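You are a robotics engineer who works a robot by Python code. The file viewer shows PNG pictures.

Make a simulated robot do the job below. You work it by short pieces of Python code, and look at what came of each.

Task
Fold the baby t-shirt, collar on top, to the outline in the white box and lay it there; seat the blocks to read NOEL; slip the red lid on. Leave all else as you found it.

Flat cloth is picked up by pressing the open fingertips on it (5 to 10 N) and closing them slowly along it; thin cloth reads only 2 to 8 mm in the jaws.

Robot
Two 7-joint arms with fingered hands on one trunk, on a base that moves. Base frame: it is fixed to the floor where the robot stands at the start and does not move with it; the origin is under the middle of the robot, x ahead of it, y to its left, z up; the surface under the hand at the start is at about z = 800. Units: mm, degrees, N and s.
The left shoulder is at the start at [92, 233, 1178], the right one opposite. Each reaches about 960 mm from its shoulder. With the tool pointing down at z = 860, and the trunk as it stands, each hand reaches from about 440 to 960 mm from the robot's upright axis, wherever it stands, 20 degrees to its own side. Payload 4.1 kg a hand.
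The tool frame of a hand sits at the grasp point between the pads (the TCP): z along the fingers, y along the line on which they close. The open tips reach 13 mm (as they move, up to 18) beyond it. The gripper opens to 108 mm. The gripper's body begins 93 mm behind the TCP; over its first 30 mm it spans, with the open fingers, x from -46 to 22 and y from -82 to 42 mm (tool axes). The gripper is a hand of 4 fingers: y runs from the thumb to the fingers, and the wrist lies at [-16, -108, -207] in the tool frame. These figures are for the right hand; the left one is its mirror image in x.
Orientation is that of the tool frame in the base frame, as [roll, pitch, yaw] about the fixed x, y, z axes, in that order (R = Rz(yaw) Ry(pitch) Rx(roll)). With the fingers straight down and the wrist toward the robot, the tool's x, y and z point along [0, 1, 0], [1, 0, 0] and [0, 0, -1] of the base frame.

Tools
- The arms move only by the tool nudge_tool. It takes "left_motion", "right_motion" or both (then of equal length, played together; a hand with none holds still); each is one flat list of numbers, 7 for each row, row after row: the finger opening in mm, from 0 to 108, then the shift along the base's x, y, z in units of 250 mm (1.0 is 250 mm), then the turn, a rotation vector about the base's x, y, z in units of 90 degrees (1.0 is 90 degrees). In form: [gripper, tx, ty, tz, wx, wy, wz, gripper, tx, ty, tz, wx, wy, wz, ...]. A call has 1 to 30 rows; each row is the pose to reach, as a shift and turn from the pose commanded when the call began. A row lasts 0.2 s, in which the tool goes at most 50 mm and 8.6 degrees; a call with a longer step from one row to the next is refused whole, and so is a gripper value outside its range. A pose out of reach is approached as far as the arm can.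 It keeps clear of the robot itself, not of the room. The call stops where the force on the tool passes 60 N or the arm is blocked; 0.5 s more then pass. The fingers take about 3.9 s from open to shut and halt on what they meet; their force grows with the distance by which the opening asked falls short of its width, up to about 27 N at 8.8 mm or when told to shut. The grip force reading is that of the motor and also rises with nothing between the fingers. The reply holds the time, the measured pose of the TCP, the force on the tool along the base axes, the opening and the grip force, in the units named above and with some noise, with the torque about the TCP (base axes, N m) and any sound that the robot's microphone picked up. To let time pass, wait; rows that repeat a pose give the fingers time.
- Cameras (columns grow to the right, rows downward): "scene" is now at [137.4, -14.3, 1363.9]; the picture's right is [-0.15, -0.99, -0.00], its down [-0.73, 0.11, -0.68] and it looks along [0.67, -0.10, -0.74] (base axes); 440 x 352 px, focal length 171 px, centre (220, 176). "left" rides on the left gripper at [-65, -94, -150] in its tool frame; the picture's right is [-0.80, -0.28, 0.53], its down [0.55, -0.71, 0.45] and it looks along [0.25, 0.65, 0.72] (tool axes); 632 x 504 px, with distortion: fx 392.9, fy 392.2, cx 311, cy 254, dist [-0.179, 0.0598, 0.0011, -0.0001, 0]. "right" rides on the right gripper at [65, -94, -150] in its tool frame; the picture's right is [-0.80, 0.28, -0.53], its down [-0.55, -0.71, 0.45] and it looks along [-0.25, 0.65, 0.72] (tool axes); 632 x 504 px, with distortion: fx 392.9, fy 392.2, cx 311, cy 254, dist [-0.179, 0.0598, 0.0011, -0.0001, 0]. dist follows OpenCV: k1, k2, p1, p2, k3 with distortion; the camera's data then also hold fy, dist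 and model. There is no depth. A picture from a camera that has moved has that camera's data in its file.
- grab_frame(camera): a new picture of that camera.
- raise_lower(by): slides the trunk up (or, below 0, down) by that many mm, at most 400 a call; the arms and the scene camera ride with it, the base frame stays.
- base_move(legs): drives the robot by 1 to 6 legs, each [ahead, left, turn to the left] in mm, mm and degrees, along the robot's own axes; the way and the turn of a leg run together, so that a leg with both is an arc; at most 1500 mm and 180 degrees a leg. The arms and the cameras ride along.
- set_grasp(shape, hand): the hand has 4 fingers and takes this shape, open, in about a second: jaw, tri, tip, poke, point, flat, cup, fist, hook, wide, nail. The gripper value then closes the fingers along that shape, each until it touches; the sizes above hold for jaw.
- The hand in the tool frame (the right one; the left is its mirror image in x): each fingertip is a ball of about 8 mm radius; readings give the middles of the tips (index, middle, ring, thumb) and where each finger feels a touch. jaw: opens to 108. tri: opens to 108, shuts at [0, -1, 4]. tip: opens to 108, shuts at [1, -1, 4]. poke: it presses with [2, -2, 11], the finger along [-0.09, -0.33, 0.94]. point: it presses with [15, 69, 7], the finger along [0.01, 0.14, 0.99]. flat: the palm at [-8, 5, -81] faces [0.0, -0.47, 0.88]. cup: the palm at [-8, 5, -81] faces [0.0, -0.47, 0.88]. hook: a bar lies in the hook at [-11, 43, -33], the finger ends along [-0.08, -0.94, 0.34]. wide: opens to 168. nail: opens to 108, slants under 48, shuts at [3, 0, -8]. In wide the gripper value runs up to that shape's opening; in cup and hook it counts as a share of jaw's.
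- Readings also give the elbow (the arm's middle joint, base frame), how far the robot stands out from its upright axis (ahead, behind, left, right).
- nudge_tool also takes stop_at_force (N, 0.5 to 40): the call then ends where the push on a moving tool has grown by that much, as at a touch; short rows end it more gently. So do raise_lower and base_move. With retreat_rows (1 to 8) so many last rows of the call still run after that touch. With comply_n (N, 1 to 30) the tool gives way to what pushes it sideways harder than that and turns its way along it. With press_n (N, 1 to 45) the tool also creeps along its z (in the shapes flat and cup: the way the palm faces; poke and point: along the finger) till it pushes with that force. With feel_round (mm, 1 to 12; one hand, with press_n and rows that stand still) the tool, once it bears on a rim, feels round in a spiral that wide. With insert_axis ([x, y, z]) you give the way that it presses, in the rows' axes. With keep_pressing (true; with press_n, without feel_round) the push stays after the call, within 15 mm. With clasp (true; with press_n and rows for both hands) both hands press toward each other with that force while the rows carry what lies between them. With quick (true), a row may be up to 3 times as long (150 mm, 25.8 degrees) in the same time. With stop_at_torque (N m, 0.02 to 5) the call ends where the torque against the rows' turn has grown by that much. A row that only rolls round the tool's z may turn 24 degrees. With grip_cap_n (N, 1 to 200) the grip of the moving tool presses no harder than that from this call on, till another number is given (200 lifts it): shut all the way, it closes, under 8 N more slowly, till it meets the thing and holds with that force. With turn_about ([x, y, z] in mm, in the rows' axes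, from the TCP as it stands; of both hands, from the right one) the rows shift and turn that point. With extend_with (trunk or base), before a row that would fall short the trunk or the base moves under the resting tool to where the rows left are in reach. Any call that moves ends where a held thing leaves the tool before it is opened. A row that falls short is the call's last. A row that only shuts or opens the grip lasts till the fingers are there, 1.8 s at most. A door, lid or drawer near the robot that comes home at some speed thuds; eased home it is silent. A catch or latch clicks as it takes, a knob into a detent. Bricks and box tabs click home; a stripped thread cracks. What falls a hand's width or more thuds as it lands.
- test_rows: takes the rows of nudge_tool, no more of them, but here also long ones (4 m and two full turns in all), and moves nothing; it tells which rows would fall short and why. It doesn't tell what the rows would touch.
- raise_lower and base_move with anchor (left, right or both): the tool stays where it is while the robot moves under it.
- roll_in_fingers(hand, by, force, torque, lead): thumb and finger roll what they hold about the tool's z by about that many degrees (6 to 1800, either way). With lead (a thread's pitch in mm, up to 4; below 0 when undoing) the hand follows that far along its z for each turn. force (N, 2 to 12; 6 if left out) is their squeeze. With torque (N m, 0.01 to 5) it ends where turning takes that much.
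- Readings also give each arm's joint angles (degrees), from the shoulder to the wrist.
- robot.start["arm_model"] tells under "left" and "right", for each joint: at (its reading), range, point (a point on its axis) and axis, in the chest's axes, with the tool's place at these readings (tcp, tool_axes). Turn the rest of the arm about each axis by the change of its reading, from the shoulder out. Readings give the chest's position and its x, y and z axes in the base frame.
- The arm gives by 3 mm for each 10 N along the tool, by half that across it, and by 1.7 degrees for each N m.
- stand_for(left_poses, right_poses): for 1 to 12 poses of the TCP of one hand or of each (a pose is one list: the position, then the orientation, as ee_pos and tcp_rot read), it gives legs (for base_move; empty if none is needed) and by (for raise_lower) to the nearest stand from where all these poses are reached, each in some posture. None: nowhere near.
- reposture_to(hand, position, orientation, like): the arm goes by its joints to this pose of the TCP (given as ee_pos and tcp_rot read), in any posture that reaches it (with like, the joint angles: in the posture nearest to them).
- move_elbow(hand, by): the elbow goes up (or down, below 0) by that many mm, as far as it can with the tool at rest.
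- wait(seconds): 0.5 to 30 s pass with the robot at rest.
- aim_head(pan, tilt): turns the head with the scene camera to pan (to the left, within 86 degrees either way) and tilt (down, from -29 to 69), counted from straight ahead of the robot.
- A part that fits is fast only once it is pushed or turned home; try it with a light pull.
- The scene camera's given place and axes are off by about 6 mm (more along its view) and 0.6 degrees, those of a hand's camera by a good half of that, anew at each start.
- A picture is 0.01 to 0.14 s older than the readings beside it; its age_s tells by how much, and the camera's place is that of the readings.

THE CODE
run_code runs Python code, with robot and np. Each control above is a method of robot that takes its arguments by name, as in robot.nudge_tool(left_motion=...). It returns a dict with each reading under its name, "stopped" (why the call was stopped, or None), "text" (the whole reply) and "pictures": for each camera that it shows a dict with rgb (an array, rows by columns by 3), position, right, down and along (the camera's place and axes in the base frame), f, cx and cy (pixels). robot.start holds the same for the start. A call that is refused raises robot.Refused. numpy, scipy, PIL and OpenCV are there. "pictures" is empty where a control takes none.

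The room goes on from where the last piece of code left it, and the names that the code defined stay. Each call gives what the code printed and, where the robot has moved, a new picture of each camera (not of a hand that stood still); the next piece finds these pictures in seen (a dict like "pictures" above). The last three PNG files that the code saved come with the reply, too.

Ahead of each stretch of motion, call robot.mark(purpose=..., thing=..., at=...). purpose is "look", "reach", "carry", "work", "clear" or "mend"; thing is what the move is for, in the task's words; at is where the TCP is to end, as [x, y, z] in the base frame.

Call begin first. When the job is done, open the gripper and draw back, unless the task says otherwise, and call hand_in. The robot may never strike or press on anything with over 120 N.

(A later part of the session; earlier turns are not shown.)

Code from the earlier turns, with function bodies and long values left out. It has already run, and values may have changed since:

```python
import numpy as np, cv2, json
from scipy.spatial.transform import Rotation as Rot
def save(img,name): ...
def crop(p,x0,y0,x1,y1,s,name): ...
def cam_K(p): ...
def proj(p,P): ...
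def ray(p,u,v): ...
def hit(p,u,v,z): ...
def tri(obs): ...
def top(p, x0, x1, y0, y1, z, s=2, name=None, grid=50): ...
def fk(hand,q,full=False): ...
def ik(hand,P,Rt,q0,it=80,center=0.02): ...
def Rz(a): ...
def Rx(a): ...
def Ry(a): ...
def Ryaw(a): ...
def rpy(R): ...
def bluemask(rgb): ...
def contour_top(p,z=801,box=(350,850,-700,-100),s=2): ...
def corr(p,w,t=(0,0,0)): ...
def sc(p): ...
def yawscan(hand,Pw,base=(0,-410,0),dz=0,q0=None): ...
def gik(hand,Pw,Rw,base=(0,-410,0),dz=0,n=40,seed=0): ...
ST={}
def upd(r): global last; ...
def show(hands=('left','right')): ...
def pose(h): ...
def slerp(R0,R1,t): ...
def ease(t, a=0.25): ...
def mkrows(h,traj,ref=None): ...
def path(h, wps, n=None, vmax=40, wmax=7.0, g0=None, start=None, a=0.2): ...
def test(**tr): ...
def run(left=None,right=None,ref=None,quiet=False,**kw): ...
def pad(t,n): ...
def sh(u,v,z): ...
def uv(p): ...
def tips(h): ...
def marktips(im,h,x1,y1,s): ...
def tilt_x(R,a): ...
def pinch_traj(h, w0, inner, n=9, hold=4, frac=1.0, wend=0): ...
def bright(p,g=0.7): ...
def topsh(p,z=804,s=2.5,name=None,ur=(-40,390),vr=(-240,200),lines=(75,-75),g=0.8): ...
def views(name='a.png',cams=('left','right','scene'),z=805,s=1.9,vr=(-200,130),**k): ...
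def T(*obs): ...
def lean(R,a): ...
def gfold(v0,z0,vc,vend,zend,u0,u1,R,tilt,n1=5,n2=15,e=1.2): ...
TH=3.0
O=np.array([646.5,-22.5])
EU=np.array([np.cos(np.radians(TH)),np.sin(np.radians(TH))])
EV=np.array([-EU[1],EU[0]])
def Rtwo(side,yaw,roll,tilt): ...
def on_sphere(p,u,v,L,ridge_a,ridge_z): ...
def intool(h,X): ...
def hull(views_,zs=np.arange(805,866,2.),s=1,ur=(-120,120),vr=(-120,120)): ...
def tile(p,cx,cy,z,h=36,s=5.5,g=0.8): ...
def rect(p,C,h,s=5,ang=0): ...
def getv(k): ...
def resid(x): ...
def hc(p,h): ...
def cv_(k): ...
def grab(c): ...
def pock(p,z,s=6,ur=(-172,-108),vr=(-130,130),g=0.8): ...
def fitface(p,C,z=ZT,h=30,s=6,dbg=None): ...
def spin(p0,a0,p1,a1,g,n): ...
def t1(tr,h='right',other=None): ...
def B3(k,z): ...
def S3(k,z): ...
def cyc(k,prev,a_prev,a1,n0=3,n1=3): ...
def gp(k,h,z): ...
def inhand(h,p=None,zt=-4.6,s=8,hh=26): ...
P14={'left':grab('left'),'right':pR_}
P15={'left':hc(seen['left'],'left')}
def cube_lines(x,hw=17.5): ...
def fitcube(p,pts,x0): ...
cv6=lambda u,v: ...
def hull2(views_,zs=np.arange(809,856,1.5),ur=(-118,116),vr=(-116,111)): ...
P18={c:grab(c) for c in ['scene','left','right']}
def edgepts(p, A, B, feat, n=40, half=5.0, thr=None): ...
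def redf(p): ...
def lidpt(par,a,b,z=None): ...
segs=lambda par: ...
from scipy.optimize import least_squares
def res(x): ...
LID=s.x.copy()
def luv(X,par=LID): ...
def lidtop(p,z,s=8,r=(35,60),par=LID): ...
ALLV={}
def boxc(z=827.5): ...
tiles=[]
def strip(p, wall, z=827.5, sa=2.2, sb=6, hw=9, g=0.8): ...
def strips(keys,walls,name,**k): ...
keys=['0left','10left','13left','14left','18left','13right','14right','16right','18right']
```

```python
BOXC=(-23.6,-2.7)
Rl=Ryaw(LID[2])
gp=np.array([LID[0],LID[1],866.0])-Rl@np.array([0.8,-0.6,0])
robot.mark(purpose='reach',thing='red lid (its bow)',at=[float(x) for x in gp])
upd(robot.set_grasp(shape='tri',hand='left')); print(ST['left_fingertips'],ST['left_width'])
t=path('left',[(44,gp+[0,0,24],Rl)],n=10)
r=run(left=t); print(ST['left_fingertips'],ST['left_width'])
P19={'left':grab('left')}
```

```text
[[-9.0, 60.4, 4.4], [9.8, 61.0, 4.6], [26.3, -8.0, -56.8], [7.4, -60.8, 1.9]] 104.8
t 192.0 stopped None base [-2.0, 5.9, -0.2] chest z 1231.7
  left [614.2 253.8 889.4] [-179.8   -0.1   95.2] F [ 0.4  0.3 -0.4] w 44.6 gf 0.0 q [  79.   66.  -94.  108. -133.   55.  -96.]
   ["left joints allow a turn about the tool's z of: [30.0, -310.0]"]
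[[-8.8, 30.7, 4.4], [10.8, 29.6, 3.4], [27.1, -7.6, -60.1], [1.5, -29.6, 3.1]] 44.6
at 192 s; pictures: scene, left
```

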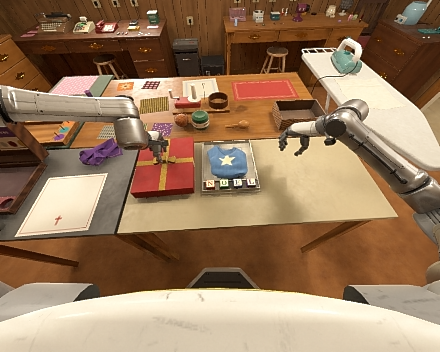

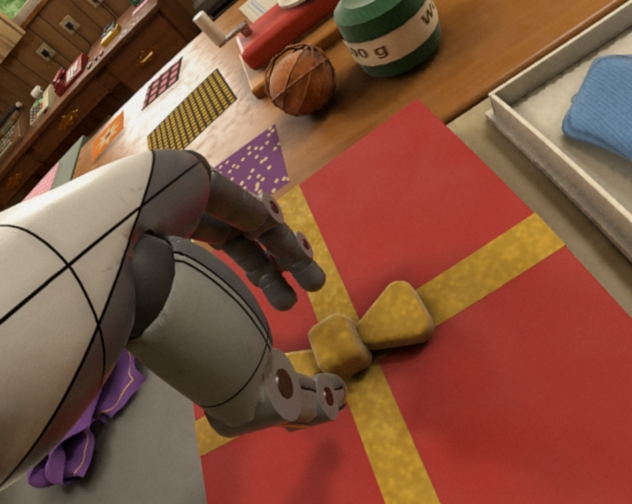

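```python
def lidobs(p,par,keys=('far','right','rxl','rxr','ryf','ryn'),half=5):
    f=redf(p); o=[]
    for k,(A,B) in segs(par).items():
        if k in keys:
            for q in edgepts(p,A,B,f,70,half,0.008): o.append((k,)+tuple(ray(p,*q)))
    return o
rays=sum([lidobs(p,LID) for p in(P14['left'],P15['left'],P18['left'],P19['left'])],[])
s=least_squares(res,LID,loss='cauchy',f_scale=0.3); print(s.x, np.median(np.abs(s.fun))); LID=s.x.copy()
rays=lidobs(P19['left'],LID); r_=res(LID); print({k:np.median([v for (kk,*_),v in zip(rays,r_) if kk==k]).round(2) for k in set(x[0] for x in rays)})
Rb=Ryaw(TH if TH>1 else np.degrees(TH)); print(TH)
pb=sh(*BOXC,0)
p0,R0=pose('left')
tt=[(30,np.r_[p0[:2],866],Rl),(30,np.r_[p0[:2],935],Rl),(30,np.r_[pb[:2],935],Rb),(30,np.r_[pb[:2],870],Rb)]
test(left=tt)
print(robot.start['arm_model']['left'])
```

```text
[613.47 253.42   5.15 288.08 244.41 850.47  12.27] 0.10632670567970504
{'ryn': np.float64(0.06), 'rxr': np.float64(0.08), 'ryf': np.float64(-0.06), 'far': np.float64(-0.23), 'right': np.float64(0.11), 'rxl': np.float64(0.07)}
3.0
every row is in reach
left fingertips at the last pose, as now bent (base frame): [[653.0, -34.0, 867.0], [651.0, -15.0, 866.0], [614.0, 0.0, 930.0], [593.0, -26.0, 867.0]]
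{'at': [86.91, 39.56, -65.2, 89.58, -120.55, 83.18, -112.4], 'range': [[-66.0, 170.0], [-23.0, 147.0], [-147.0, 147.0], [2.0, 144.0], [-164.0, 164.0], [-115.0, 115.0], [-172.0, 172.0]], 'point': [[65.9, 167.1, 0.3], [87.5, 234.7, 20.0], [193.5, 278.1, 27.7], [452.5, 350.6, 50.2], [521.1, 265.8, 66.8], [557.1, 34.9, 61.1], [590.5, 34.9, 17.4]], 'axis': [[0.0011, -0.9557, -0.2943], [0.0505, -0.2939, 0.9545], [-0.9231, -0.3785, -0.0677], [0.114, -0.1014, -0.9883], [-0.3739, 0.9173, -0.1373], [0.7347, 0.3832, 0.5598], [-0.6065, 0.0012, 0.7951]], 'slides': [False, False, False, False, False, False, False], 'tcp': [666.6, 18.3, -145.2], 'tool_axes': [[-0.0011, 1.0, -0.0024], [1.0, 0.0012, 0.0059], [0.0059, -0.0024, -1.0]]}
at 192 s; pictures: scene
```

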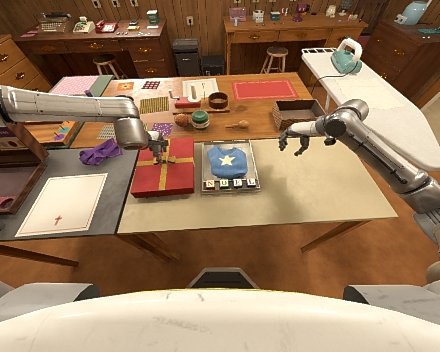

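```python
Rl=Ryaw(LID[2])
gp=np.array([LID[0],LID[1],865.5])-Rl@np.array([0.9,0.0,0])
robot.mark(purpose='reach',thing='red lid (its bow)',at=[float(x) for x in gp])
t=path('left',[(44.6,gp,Rl)],n=3)+[(36,gp,Rl),(0,gp,Rl),(0,gp,Rl)]
r=run(left=t,grip_cap_n=20); print(ST['left_fingertips'],ST['left_width']); print(r['text'])
P20={'left':grab('left')}
```

```text
t 195.1 stopped None base [-2.0, 5.9, -0.2] chest z 1231.7
  left [613.6 252.4 865.2] [179.8   0.   95.2] F [ 1.2  2.4 -1.7] w 26.3 gf 20.1 q [  77.   64.  -94.  107. -137.   54.  -93.]
   ['left_mean force: [0.34, 2.37, -1.19]', 'left_touch: [[-8.6, 15.6, 4.2], [10.2, 16.1, 3.1], -, [-0.4, -11.4, 2.6]]', 'right_mean force: [2.18, -2.52, -0.44]', "left joints allow a turn about the tool's z of: [30.0, -310.0]"]
[[-8.9, 20.7, 4.5], [10.1, 21.4, 2.9], [27.6, -6.6, -66.6], [-0.3, -17.6, 2.5]] 26.3
clock: 195.1
left_ee_pos: [613.6, 252.4, 865.2]
left_tcp_rot: [179.8, 0.0, 95.2]
left_ft_force: [1.2, 2.4, -1.7]
left_mean force: [0.34, 2.37, -1.19]
left_moment: [-0.33, 0.04, -0.23]
left_width: 26.3
left_finger_force: 20.1
left_shape: tri
left_fingertips: [[-8.9, 20.7, 4.5], [10.1, 21.4, 2.9], [27.6, -6.6, -66.6], [-0.3, -17.6, 2.5]]
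left_touch: [[-8.6, 15.6, 4.2], [10.2, 16.1, 3.1], -, [-0.4, -11.4, 2.6]]
left_joint angles: [76.6, 64.0, -94.4, 107.0, -136.6, 54.5, -93.1]
left_elbow: [372.0, 506.0, 1259.0]
right_ee_pos: [619.8, -275.7, 905.1]
right_tcp_rot: [179.9, 0.0, 141.7]
right_ft_force: [2.2, -2.5, -0.4]
right_mean force: [2.18, -2.52, -0.44]
right_moment: [0.3, 0.29, 0.07]
right_width: 42.8
right_finger_force: 0.0
right_shape: jaw
right_fingertips: [[8.0, 27.4, 4.1], [-9.9, 28.9, 5.0], [-27.8, 28.8, 1.7], [-1.8, -28.3, 2.8]]
right_joint angles: [28.9, 53.4, -25.7, 110.7, 69.6, -69.0, -10.3]
right_elbow: [257.0, -516.0, 1046.0]
left joints allow a turn about the tool's z of: [30.0, -310.0]
trunk travel left (down, up): [-739.0, 201.0]
robot x, y, heading: [-2.0, 5.9, -0.2]
stands out: [690.0, 290.0, 580.0, 610.0]
chest position: [6.4, 6.6, 1231.7]
chest axes: [[1.0, -0.0056, -0.0041], [0.0056, 1.0, 0.0002], [0.0041, -0.0002, 1.0]]
head pan, tilt: [0.0, 55.0]
at 195 s; pictures: scene, left
```

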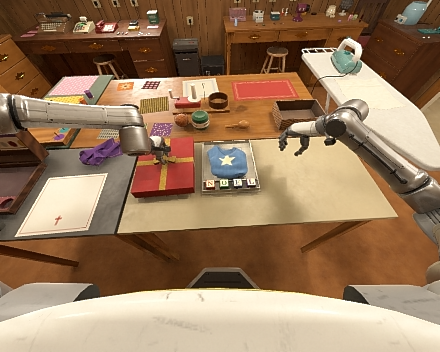

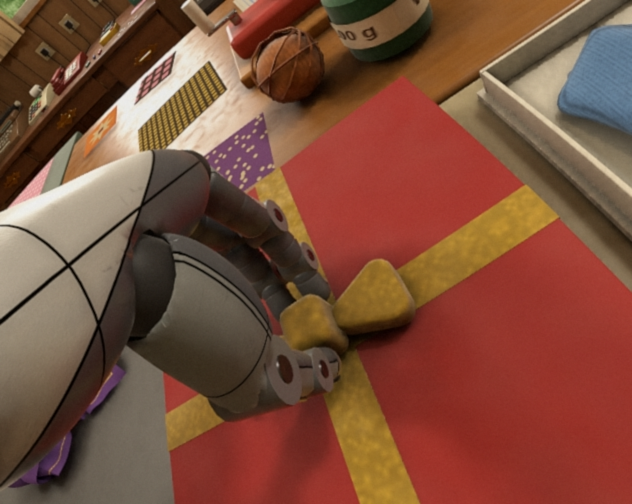

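```python
p0,R0=pose('left')
robot.mark(purpose='carry',thing='red lid',at=[float(x) for x in sh(*BOXC,873)])
t=path('left',[(0,p0+[0,0,72],R0)],n=6,g0=0)
r=run(left=t); print(ST['left_fingertips'],ST['left_width'],ST['left_touch'])
P21={c:grab(c) for c in('left','right','scene')}
```

```text
t 196.8 stopped None base [-2.1, 5.9, -0.2] chest z 1231.7
  left [613.6 252.3 937.8] [179.8  -0.1  95.2] F [-0.4  0.1 -3.8] w 26.3 gf 20.0 q [  83.   69.  -93.  110. -128.   57.  -99.]
   ['left_touch: [[-8.9, 15.9, 4.4], [9.7, 15.7, 3.6], -, [-0.1, -12.2, 2.2]]', "left joints allow a turn about the tool's z of: [30.0, -310.0]"]
[[-8.9, 20.7, 4.5], [10.1, 21.4, 2.9], [27.4, -4.0, -70.8], [-0.3, -17.6, 2.5]] 26.3 [[-8.9, 15.9, 4.4], [9.7, 15.7, 3.6], None, [-0.1, -12.2, 2.2]]
at 197 s; pictures: scene, left
```

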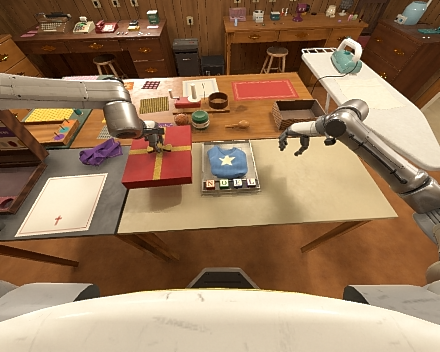

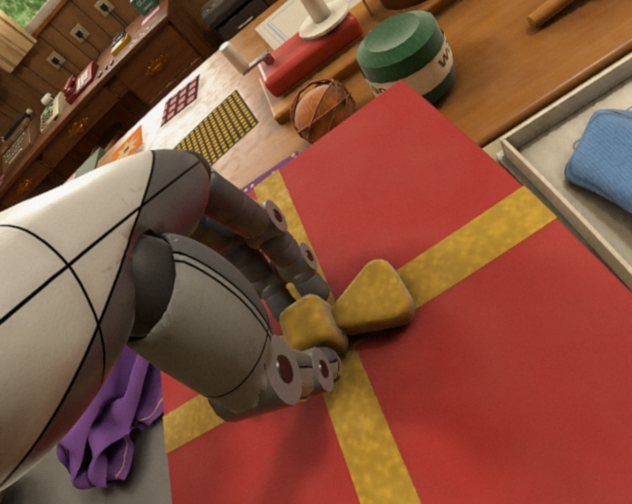

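```python
LL,LW,RW=LID[3],LID[4],LID[6]
LSEG={'far':((LL/2,-LW/2+4),(LL/2,LW/2-4)),'right':((LL/2-4,-LW/2),(-LL/2+4,-LW/2)),'left':((LL/2-4,LW/2),(-LL/2+4,LW/2)),
 'rxl':((140,RW),(-140,RW)),'rxr':((140,-RW),(-140,-RW)),'ryf':((RW,-118),(RW,118)),'ryn':((-RW,-118),(-RW,118))}
def lR(x): return Rot.from_euler('xyz',x[3:6],degrees=True).as_matrix()
def lP(x,a,b,z=0): return x[:3]+lR(x)@np.array([a,b,z],float)
def fitlid(p,x0,name=None,keys=None):
    x=np.array(x0,float); f=redf(p)
    for half in(8,4,3):
        ob=[]
        for k,(A,B) in LSEG.items():
            if keys and k not in keys: continue
            for q in edgepts(p,lP(x,*A),lP(x,*B),f,90,half,0.008): ob.append((k,q,ray(p,*q)[1]))
        c=ray(p,300,200)[0]; rr=np.array([o[2] for o in ob]); ks=[o[0] for o in ob]
        def rs(x):
            nn={k:np.cross(lP(x,*A)-c,lP(x,*B)-c) for k,(A,B) in LSEG.items()}
            N=np.array([nn[k]/np.linalg.norm(nn[k]) for k in ks]); return (N*rr).sum(1)*392
        s=least_squares(rs,x,loss='cauchy',f_scale=0.3 if half<8 else 1); x=s.x
    print(x,'med',np.median(np.abs(s.fun)).round(2),{k:(int((np.abs(s.fun)[np.array(ks)==k]<0.7).sum())) for k in LSEG})
    if name:
        im=cv2.resize(np.ascontiguousarray(p['rgb']),None,fx=2,fy=2,interpolation=cv2.INTER_CUBIC)
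        for o,r_ in zip(ob,s.fun): cv2.circle(im,tuple(int(round(v*2+.5)) for v in o[1]),1,(0,255,0) if abs(r_)<0.7 else (0,0,255),-1)
        save(im,name)
    return x
x19=fitlid(P19['left'],[LID[0],LID[1],LID[5],0,0,LID[2]])
x20=fitlid(P20['left'],[LID[0],LID[1],LID[5],0,0,LID[2]])
x21=fitlid(P21['left'],x20+[0,0,72.6,0,0,0],'a.png')
```

```text
[613.61 253.59 850.12  -0.12   0.03   5.11] med 0.15 {'far': 37, 'right': 52, 'left': 17, 'rxl': 29, 'rxr': 64, 'ryf': 30, 'ryn': 52}
[614.84 253.05 850.05  -0.15   0.03   5.32] med 0.18 {'far': 45, 'right': 52, 'left': 22, 'rxl': 28, 'rxr': 62, 'ryf': 38, 'ryn': 55}
[614.4  252.94 923.43   0.85   0.58   6.06] med 0.23 {'far': 29, 'right': 39, 'left': 15, 'rxl': 28, 'rxr': 62, 'ryf': 39, 'ryn': 56}
at 197 s; pictures: a.png
```

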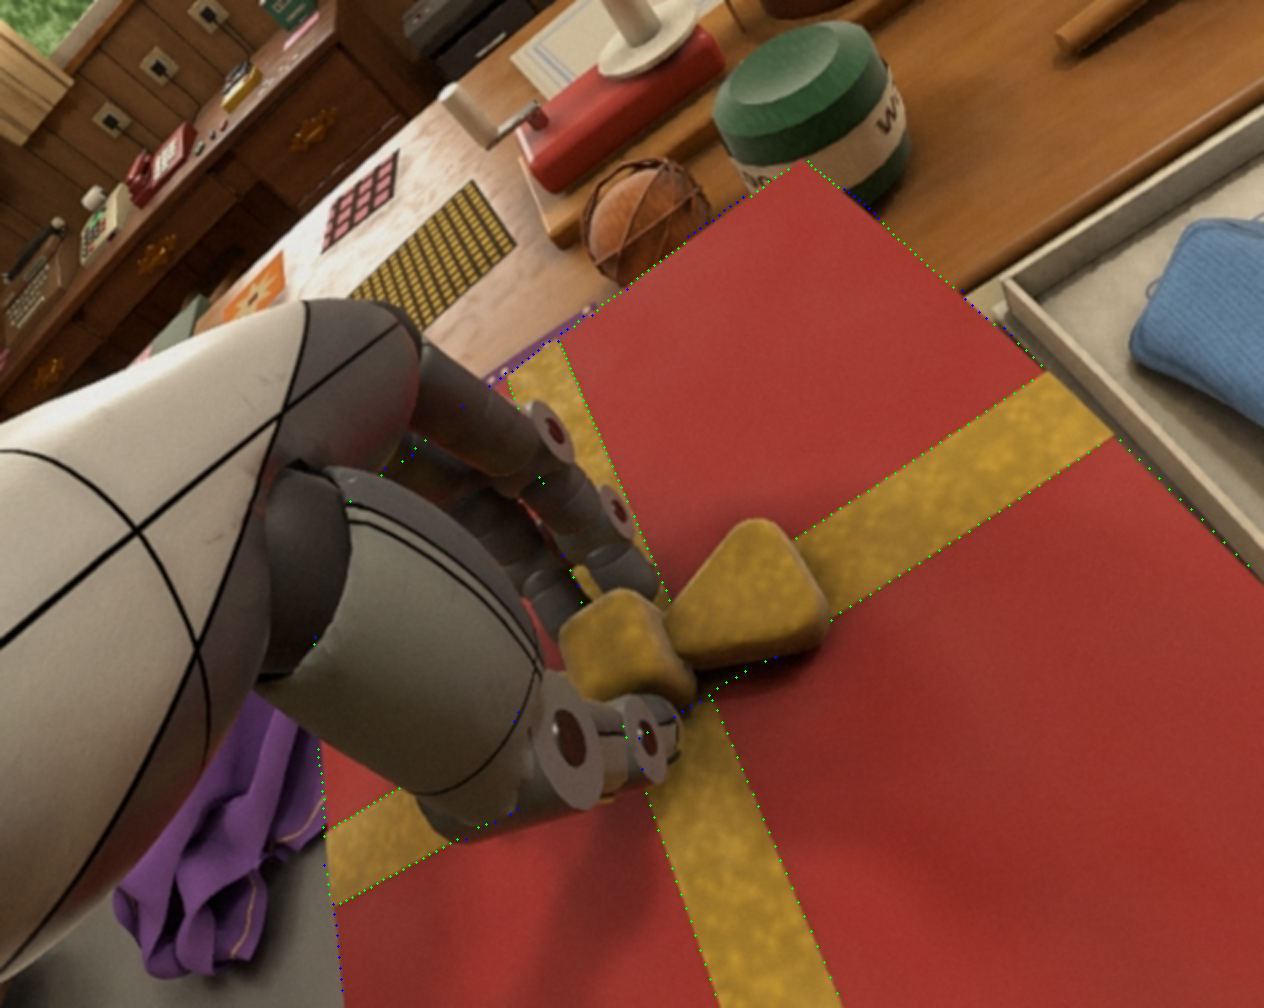

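```python
BIAS=np.array([0,0,0,-0.13,0.03,0])
def lid_in_hand(x):
    p,R=pose('left'); xx=x-BIAS; return R.T@(xx[:3]-p), R.T@lR(xx)
def tcp_for(inh,ztop,da=0,db=0,dth=0):
    d,Rr=inh; Rlid=Rz(TH+dth); R=Rlid@Rr.T; return sh(BOXC[0]+da,BOXC[1]+db,ztop)-R@d, R
inh=lid_in_hand(x21); print(inh[0])
p1,R1=tcp_for(inh,923.5); p2,R2=tcp_for(inh,903)
p0,R0=pose('left')
print(p2,Rot.from_matrix(R2).as_euler('xyz',degrees=True))
robot.mark(purpose='carry',thing='red lid',at=[float(x) for x in p2])
mid=p0+(p1-p0)*0.85; mid[2]=p0[2]-3
t=path('left',[(0,mid,R1),(0,p2,R2)],n=14,g0=0,a=0.3)
print(np.array([x[1] for x in t]))
r=run(left=t); print(ST['left_fingertips'],ST['left_width'],ST['left_touch'])
P22={c:grab(c) for c in('left','right','scene')}
x22=fitlid(P22['left'],np.r_[sh(*BOXC,903),0,0,TH]); print(uv(x22))
save(cv2.resize(np.ascontiguousarray(P22['right']['rgb']),None,fx=2,fy=2,interpolation=cv2.INTER_CUBIC),'a.png')
```

```text
[ 0.54  0.8  14.37]
[622.09 -26.79 917.37] [179.24   0.87  92.14]
[[613.71 248.65 937.8 ]
 [614.04 237.75 937.79]
 [614.59 219.73 937.77]
 [615.35 194.82 937.7 ]
 [616.24 165.5  937.54]
 [617.12 136.49 937.29]
 [617.99 107.88 936.93]
 [618.85  79.63 936.46]
 [619.7   51.71 935.85]
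 [620.54  24.2  935.09]
 [621.23   1.51 931.8 ]
 [621.71 -14.28 924.07]
 [622.   -23.66 918.95]
 [622.09 -26.79 917.37]]
t 200.8 stopped None base [-2.0, 5.9, -0.2] chest z 1231.3
  left [622.4 -27.4 917.5] [179.    1.1  92.3] F [-0.7  0.5 -0.1] w 25.9 gf 19.9 q [  87.   30.  -88.   94. -130.   73.  -85.]
   ['left_touch: [[-8.1, 16.4, 4.0], [8.4, 15.3, 4.5], -, [1.5, -11.9, 2.1]]', "left joints allow a turn about the tool's z of: [50.0, -290.0]"]
[[-8.9, 20.7, 4.5], [8.5, 20.9, 4.2], [27.4, -4.0, -70.8], [-0.3, -17.6, 2.5]] 25.9 [[-8.1, 16.4, 4.0], [8.4, 15.3, 4.5], None, [1.5, -11.9, 2.1]]
[623.64 -27.17 902.09  -1.51   0.02   2.7 ] med 0.18 {'far': 43, 'right': 53, 'left': 22, 'rxl': 24, 'rxr': 64, 'ryf': 38, 'ryn': 55}
[-23.07  -3.46]
at 201 s; pictures: scene, left, a.png
```

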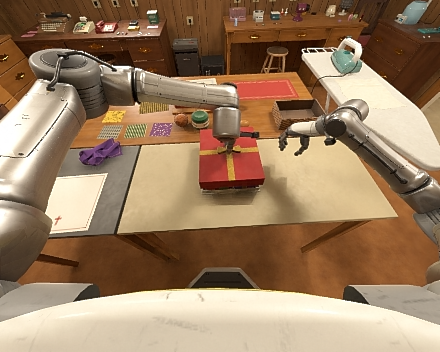

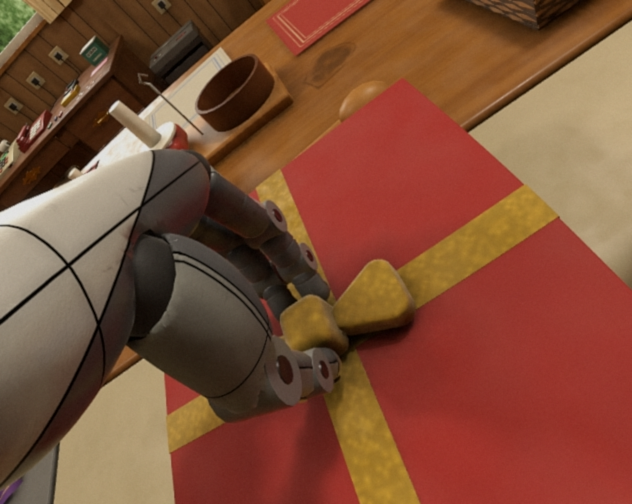

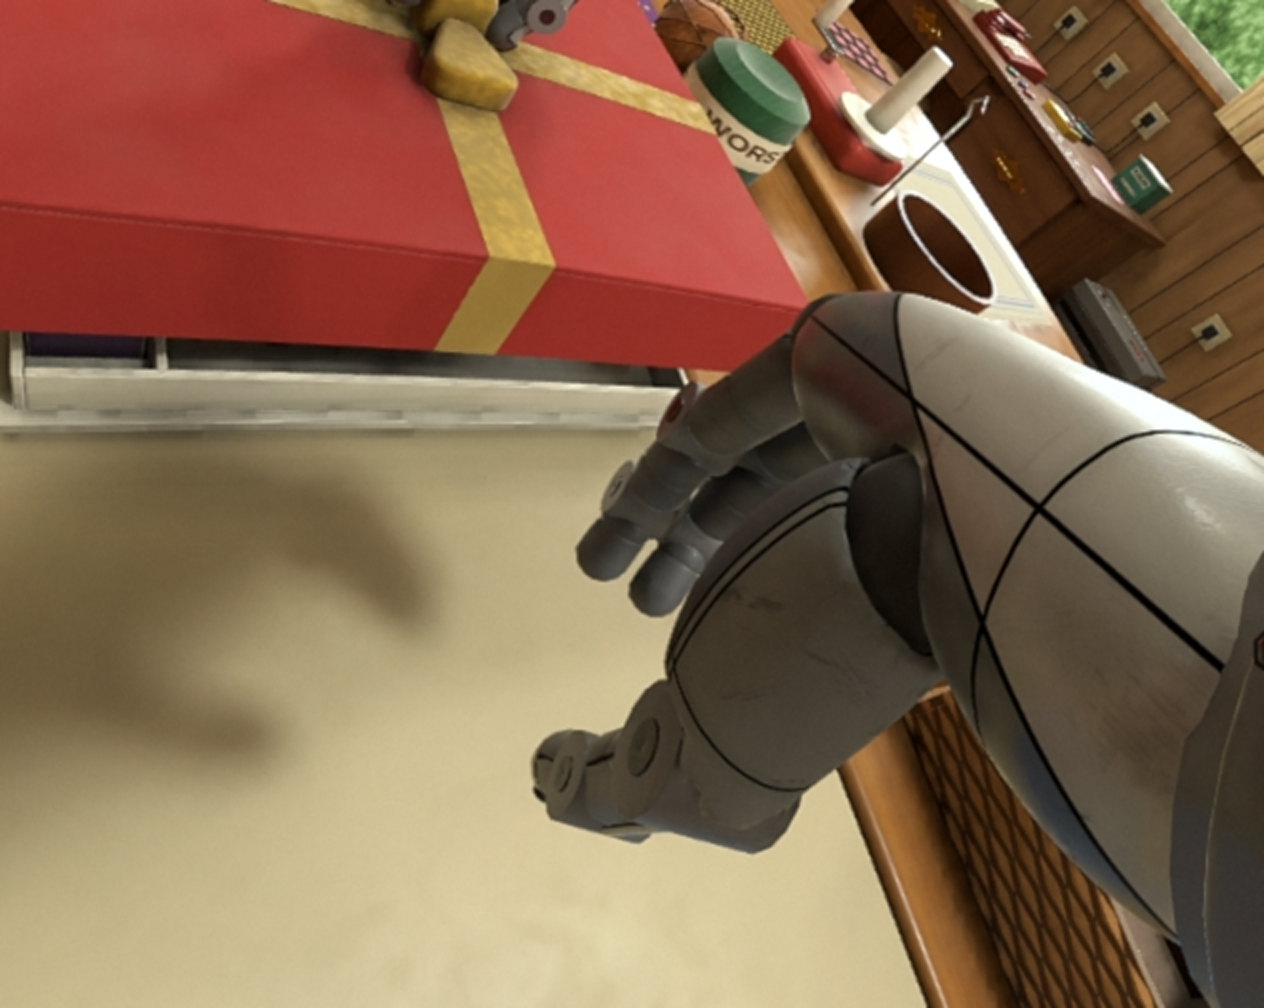

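```python
LH=49.5
def seg3(LH):
    S={k:(A+(0,),B+(0,)) for k,(A,B) in LSEG.items()}
    S['rbot']=((LL/2-6,-LW/2,-LH),(-LL/2+6,-LW/2,-LH))
    S['rsf']=((RW,-LW/2,-3),(RW,-LW/2,-LH+3)); S['rsn']=((-RW,-LW/2,-3),(-RW,-LW/2,-LH+3))
    return S
def overlay(p,x,name,s=2,box=True,cr=None):
    im=cv2.resize(np.ascontiguousarray(p['rgb']),None,fx=s,fy=s,interpolation=cv2.INTER_CUBIC)
    def ln(A,B,col):
        q=proj(p,A+(B-A)*np.linspace(0,1,50)[:,None])
        for u in q:
            if abs(u).max()<3000: cv2.circle(im,(int(round((u[0]+.5)*s-.5)),int(round((u[1]+.5)*s-.5))),1,col,-1)
    for k,(A,B) in seg3(LH).items(): ln(lP(x,*A),lP(x,*B),(0,255,0))
    ln(lP(x,-LL/2,LW/2,0),lP(x,-LL/2,-LW/2,0),(0,255,0)); ln(lP(x,-LL/2,LW/2,-LH),lP(x,-LL/2,-LW/2,-LH),(0,255,0))
    if box:
        c=[sh(BOXC[0]+i*139.6,BOXC[1]+j*117.4,828) for i,j in((1,1),(1,-1),(-1,-1),(-1,1))]
        for i in range(4): ln(c[i],c[(i+1)%4],(0,0,255))
    if cr: im=im[cr[1]*s:cr[3]*s,cr[0]*s:cr[2]*s]
    save(im,name); return im
overlay(P22['right'],x22-BIAS,'a.png',3,cr=(0,0,440,240))
overlay(P22['scene'],x22-BIAS,'b.png',10,cr=(185,130,280,205))
# lid height from P18 right (lid on table)
xt=np.array([LID[0],LID[1],LID[5],0,0,LID[2]])
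overlay(P18['right'],xt,'c.png',6,cr=(120,0,320,80))
```

```text
at 201 s; pictures: a.png, b.png, c.png
```

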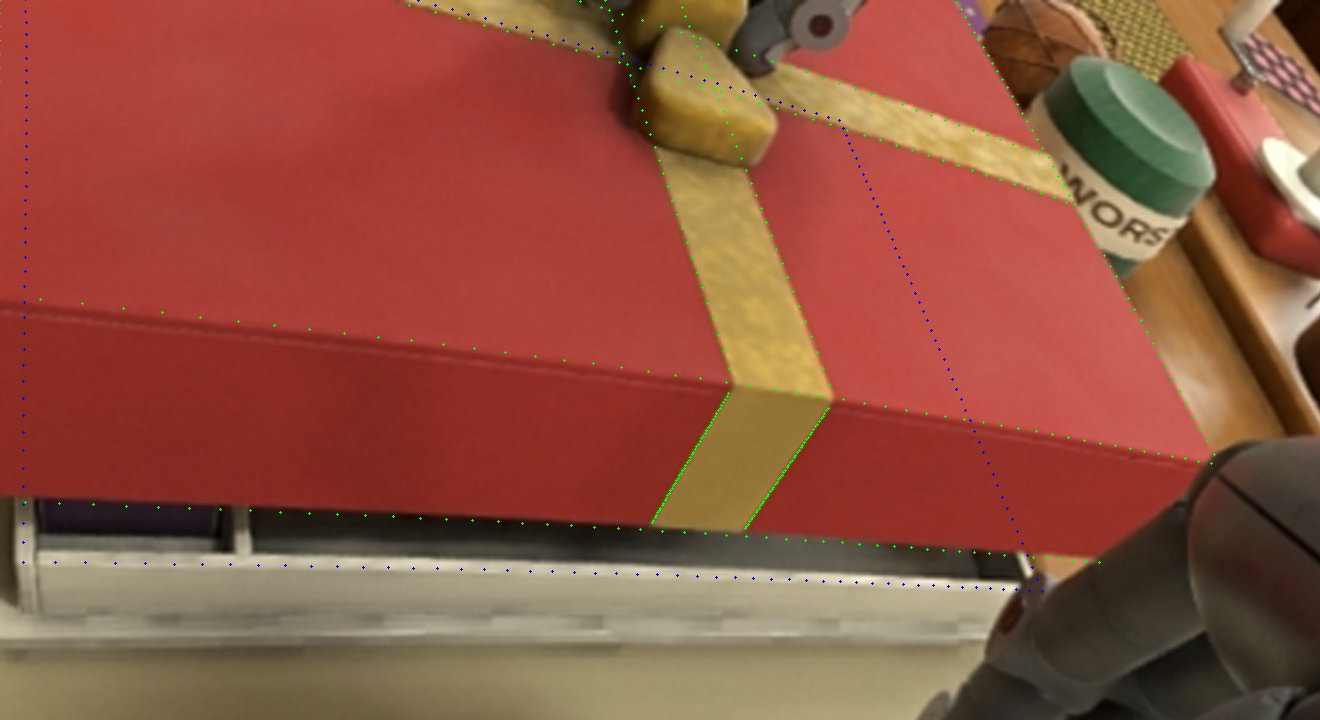

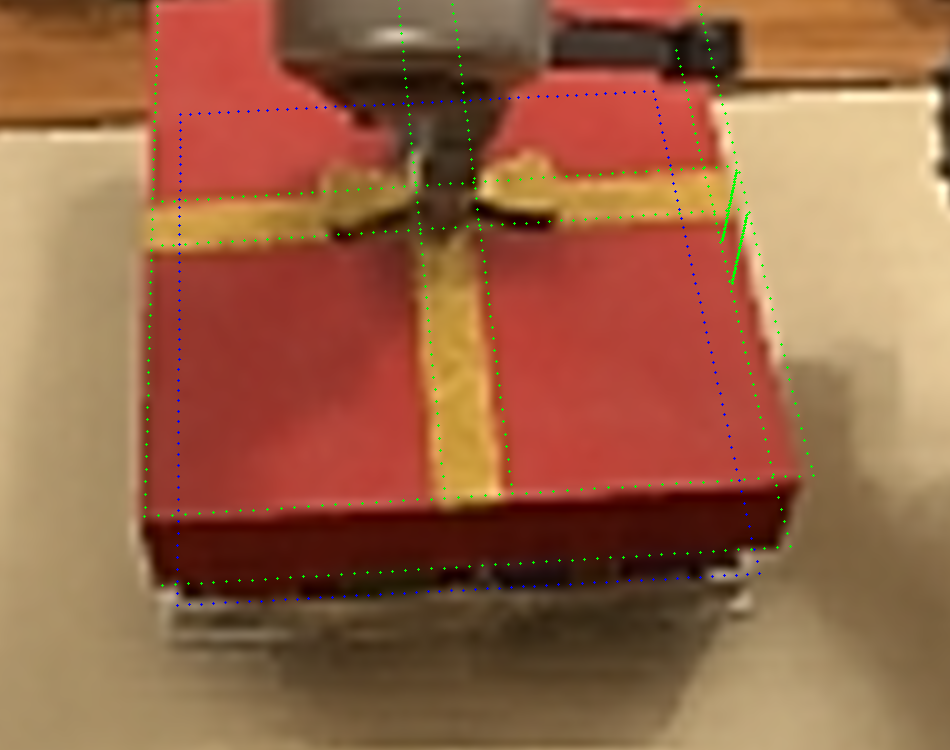

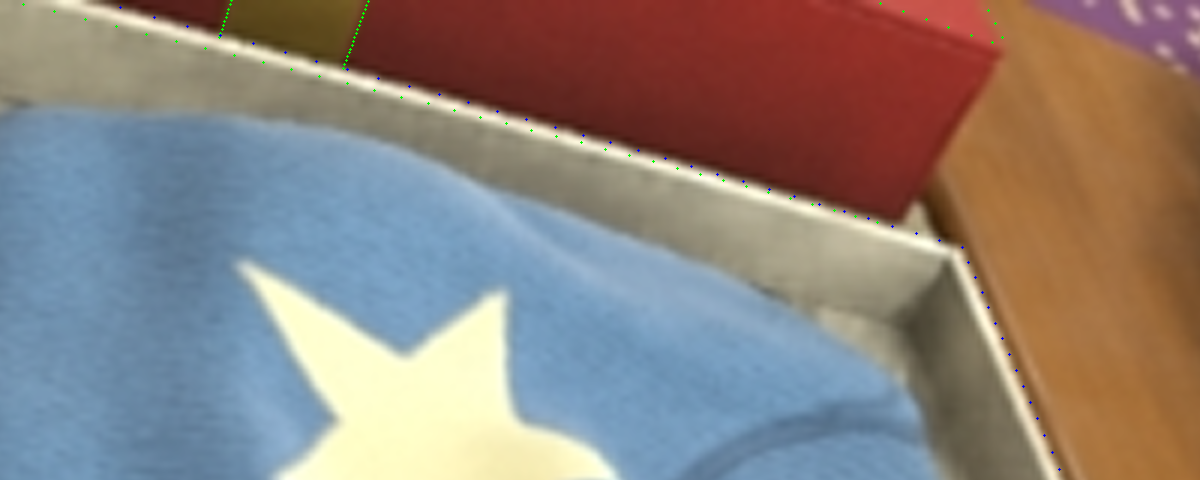

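```python
def lumf(p): return (p['rgb'].astype(np.float32)[...,0]/255).astype(np.float32)
def fit2(PP,x0,LH0=48.5,freeH=False,wr=1.0):
    x=np.r_[x0,LH0]
    for half in(6,3.5,3):
        S=seg3(x[6]); data=[]
        for h in('left','right'):
            p=PP[h]; f=redf(p); ob=[]
            for k,(A,B) in S.items():
                if h=='left' and k in('rbot','rsf','rsn'): continue
                if h=='right' and k in('left','right'): continue
                for q in edgepts(p,lP(x,*A),lP(x,*B),f,25 if k in('rsf','rsn') else 90,half,0.008): ob.append((k,ray(p,*q)[1]))
            data.append((ray(p,300,200)[0],[o[0] for o in ob],np.array([o[1] for o in ob]),1 if h=='left' else wr))
        def rs(x):
            S=seg3(x[6] if freeH else LH0); out=[]
            for c,ks,rr,w in data:
                nn={k:np.cross(lP(x,*A)-c,lP(x,*B)-c) for k,(A,B) in S.items()}
                N=np.array([nn[k]/np.linalg.norm(nn[k]) for k in ks]); out.append((N*rr).sum(1)*392*w)
            return np.concatenate(out+[[0.001*(x[6]-LH0)]])
        s=least_squares(rs,x,loss='cauchy',f_scale=0.4 if half<6 else 1); x=s.x
    n0=len(data[0][1]); fr=s.fun[n0:-1]; ks=np.array(data[1][1])
    print('joint',x,'ab',uv(x),'med',np.median(np.abs(s.fun[:n0])).round(2),np.median(np.abs(fr)).round(2),{k:float(np.median(fr[ks==k]).round(2)) for k in set(ks)})
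    return x
xj=fit2(P22,x22,freeH=True)
```

```text
joint [623.35 -27.26 902.48  -1.3   -0.01   2.75  49.84] ab [-23.36  -3.54] med 0.19 0.27 {np.str_('rsn'): 0.04, np.str_('rsf'): -0.17, np.str_('ryn'): -0.33, np.str_('rxr'): 0.03, np.str_('ryf'): -0.28, np.str_('far'): -0.04, np.str_('rbot'): 0.08, np.str_('rxl'): 0.26}
at 201 s; pictures: none, as the robot has not moved
```

```python
xm=(xj[:6]+(x22-BIAS))/2
inh=lid_in_hand(xm+BIAS); p3,R3=tcp_for(inh,881.5)
print(p3,Rot.from_matrix(R3).as_euler('xyz',degrees=True))
robot.mark(purpose='carry',thing='red lid',at=[float(x) for x in p3])
p0,R0=pose('left')
t=path('left',[(0,np.r_[p3[:2],p0[2]-7],R3),(0,p3,R3)],n=5,g0=0,a=0.3)
r=run(left=t); print(ST['left_fingertips'],ST['left_width'],ST['left_touch'])
P23={c:grab(c) for c in('left','right','scene')}
x23=fitlid(P23['left'],np.r_[sh(*BOXC,881.5),0,0,TH]); print(uv(x23)); xj=fit2(P23,x23,freeH=True)
LH=49
overlay(P23['right'],x23-BIAS,'a.png',3,cr=(0,0,440,240))
crop(P23['right'],0,130,130,230,9,'b.png')
```

```text
[622.   -26.98 896.71] [179.02  -0.24  92.58]
t 202.3 stopped None base [-2.0, 5.9, -0.2] chest z 1231.3
  left [621.7 -26.  896.8] [179.1  -0.5  92.3] F [-0.1  1.3  0.4] w 25.6 gf 20.4 q [  86.   29.  -90.   93. -131.   73.  -85.]
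   ['left_touch: [[-9.3, 14.8, 4.5], [8.7, 14.9, 3.7], -, [0.5, -13.1, 2.2]]', "left joints allow a turn about the tool's z of: [50.0, -320.0]"]
[[-8.3, 19.9, 3.7], [8.6, 20.8, 4.2], [27.4, -4.0, -70.8], [1.0, -18.0, 1.8]] 25.6 [[-9.3, 14.8, 4.5], [8.7, 14.9, 3.7], None, [0.5, -13.1, 2.2]]
[622.72 -25.48 881.35  -0.12  -0.6    1.9 ] med 0.2 {'far': 16, 'right': 51, 'left': 20, 'rxl': 27, 'rxr': 63, 'ryf': 39, 'ryn': 56}
[-23.9   -1.73]
joint [622.4  -25.64 881.85   0.14  -0.5    1.96  48.01] ab [-24.23  -1.87] med 0.21 0.26 {np.str_('rsn'): 0.06, np.str_('rsf'): -0.02, np.str_('ryn'): -0.35, np.str_('rxr'): -0.02, np.str_('ryf'): -0.46, np.str_('far'): 0.69, np.str_('rbot'): 0.03, np.str_('rxl'): 0.03}
at 202 s; pictures: scene, left, a.png, b.png
```

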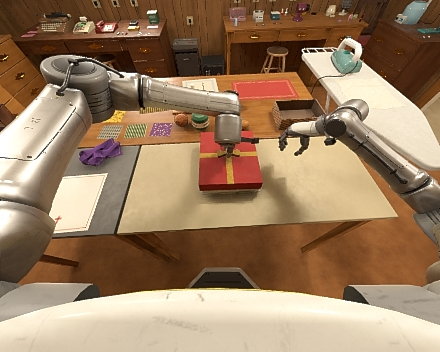

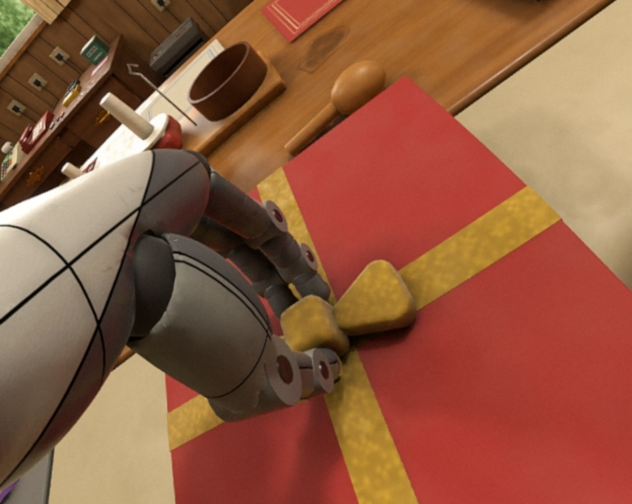

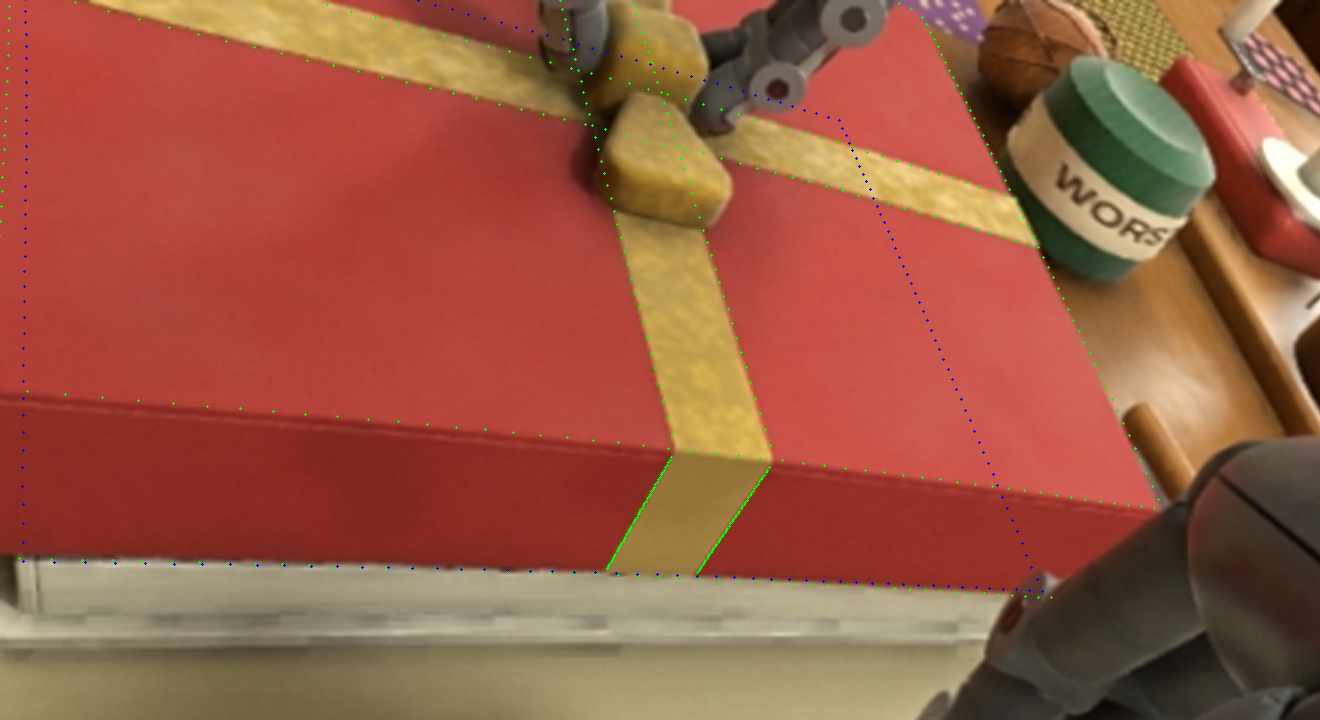

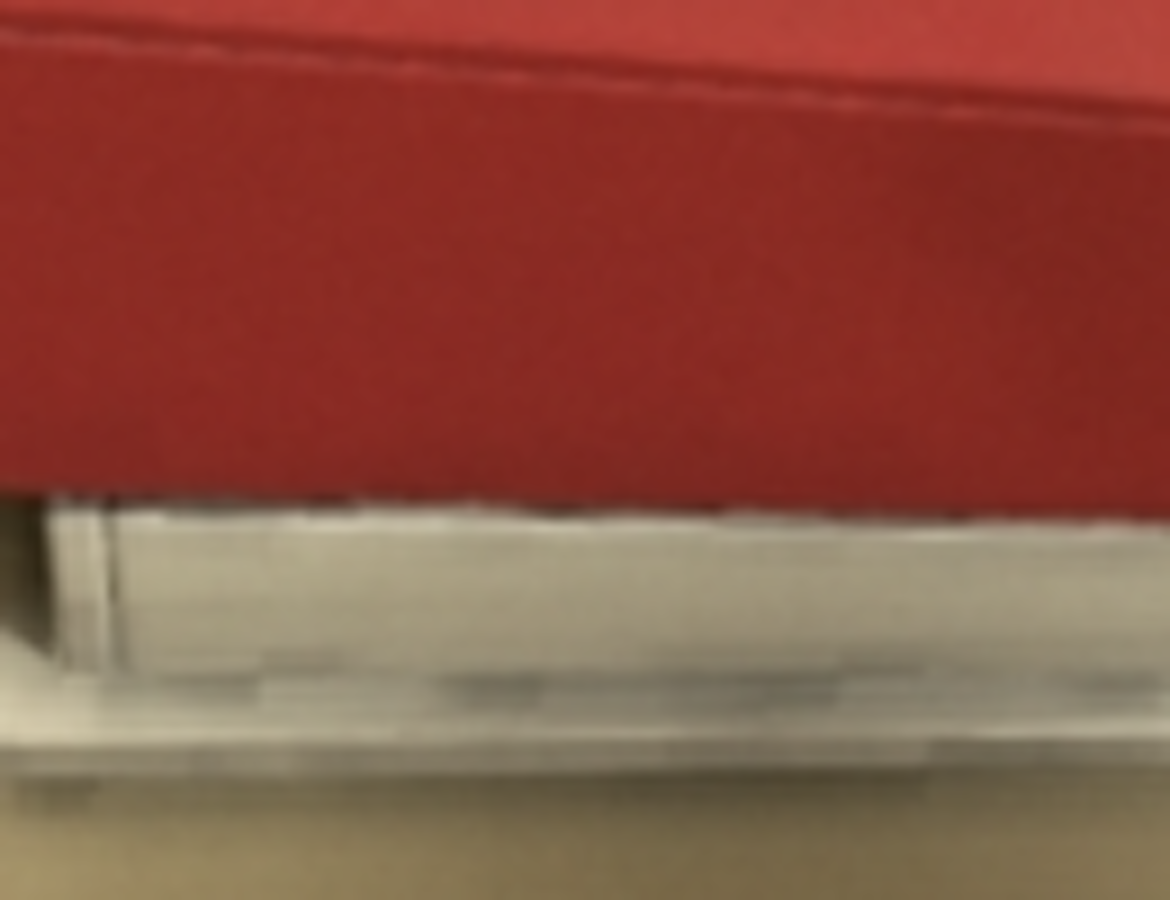

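```python
def cornerr(x):
    E=[]
    for i,j in((1,1),(1,-1),(-1,-1),(-1,1)):
        X=lP(x,i*LL/2,j*LW/2,-48.5); E.append(np.r_[uv(X)-np.array(BOXC)-[i*LL/2,j*LW/2],X[2]])
    return np.array(E)
xm=(xj[:6]+(x23-BIAS))/2; print(cornerr(xm))
inh=lid_in_hand(xm+BIAS); p4,R4=tcp_for(inh,879.5)
robot.mark(purpose='carry',thing='red lid',at=[float(x) for x in p4-[0,0,25]])
t=path('left',[(0,p4,R4)],n=2,g0=0)
r=run(left=t); print(ST['left_fingertips'],ST['left_width'],ST['left_touch'])
P24={c:grab(c) for c in('left','right')}
x24=fitlid(P24['left'],np.r_[sh(*BOXC,879.5),0,0,TH]); xj=fit2(P24,x24,freeH=True)
xm=(xj[:6]+(x24-BIAS))/2; E=cornerr(xm); print(E)
if np.abs(E[:,:2]).max()<1.3:
    inh=lid_in_hand(xm+BIAS); p5,R5=tcp_for(inh,868)
    p0,R0=pose('left')
    t=[(0,p0+(p5-p0)*k/3,R0) for k in(1,2,3)]+[(0,p5-[0,0,k],R0) for k in(4,8,11)]
    r=run(left=t,stop_at_force=6); print(ST['left_fingertips'],ST['left_width'],ST['left_touch'])
    P25={c:grab(c) for c in('left','right','scene')}
    x25=fitlid(P25['left'],np.r_[sh(*BOXC,pose('left')[0][2]-15),0,0,TH]); xj=fit2(P25,x25,freeH=True); print(cornerr((xj[:6]+(x25-BIAS))/2))
    crop(P25['right'],0,0,440,240,3,'a.png')
```

```text
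[[  2.26  -1.75 834.68]
 [ -2.3   -1.71 834.35]
 [ -2.23   3.67 831.52]
 [  2.32   3.62 831.85]]
t 203.2 stopped None base [-2.0, 5.9, -0.2] chest z 1231.3
  left [622.5 -27.1 894.8] [179.8  -0.2  93.3] F [ 0.5  1.3 -1.4] w 25.2 gf 19.9 q [  86.   28.  -89.   92. -130.   73.  -84.]
   ['left_touch: [[-9.1, 14.8, 4.1], [9.6, 14.8, 4.3], -, [0.4, -13.4, 2.8]]', "left joints allow a turn about the tool's z of: [50.0, -290.0]"]
[[-8.3, 19.9, 3.7], [8.6, 20.8, 4.2], [27.4, -4.0, -70.8], [1.0, -18.0, 1.8]] 25.2 [[-9.1, 14.8, 4.1], [9.6, 14.8, 4.3], None, [0.4, -13.4, 2.8]]
[623.25 -26.42 879.19  -0.44  -0.01   2.82] med 0.2 {'far': 25, 'right': 51, 'left': 21, 'rxl': 28, 'rxr': 64, 'ryf': 39, 'ryn': 53}
joint [623.   -26.56 879.63  -0.25   0.08   2.87  48.18] ab [-23.68  -2.83] med 0.21 0.22 {np.str_('rsn'): 0.03, np.str_('rsf'): -0.2, np.str_('ryn'): -0.51, np.str_('rxr'): -0.03, np.str_('ryf'): -0.51, np.str_('far'): 0.6, np.str_('rbot'): 0.02, np.str_('rxl'): 0.12}
[[  0.36  -0.68 830.28]
 [ -0.29  -0.67 831.46]
 [ -0.29   0.09 831.55]
 [  0.36   0.08 830.36]]
t 204.9 stopped None base [-2.0, 5.9, -0.2] chest z 1231.3
  left [622.3 -26.9 871.8] [179.8  -0.2  93.3] F [ 0.7 -1.2 -1.6] w 24.8 gf 20.0 q [  84.   27.  -90.   90. -132.   72.  -84.]
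   ['left_touch: [[-9.9, 15.4, 4.3], [9.9, 15.5, 3.3], -, [1.2, -13.2, 1.5]]', "left joints allow a turn about the tool's z of: [50.0, -140.0]"]
[[-9.9, 20.3, 4.0], [9.7, 19.9, 3.8], [27.4, -4.0, -70.8], [0.3, -19.3, 2.1]] 24.8 [[-9.9, 15.4, 4.3], [9.9, 15.5, 3.3], None, [1.2, -13.2, 1.5]]
[622.89 -26.27 856.33  -0.13   0.08   3.1 ] med 0.2 {'far': 45, 'right': 54, 'left': 23, 'rxl': 27, 'rxr': 63, 'ryf': 40, 'ryn': 56}
joint [622.63 -26.38 856.66   0.05   0.15   3.16  47.7 ] ab [-24.04  -2.62] med 0.18 0.2 {np.str_('rsn'): 0.06, np.str_('rsf'): -0.17, np.str_('ryn'): -0.52, np.str_('rxr'): -0.01, np.str_('ryf'): -0.52, np.str_('far'): -0.25, np.str_('rbot'): 0.01, np.str_('rxl'): 0.17}
[[ -0.67   0.46 807.8 ]
 [ -0.12   0.46 807.7 ]
 [ -0.12  -0.18 808.19]
 [ -0.67  -0.18 808.29]]
at 205 s; pictures: scene, left, a.png
```

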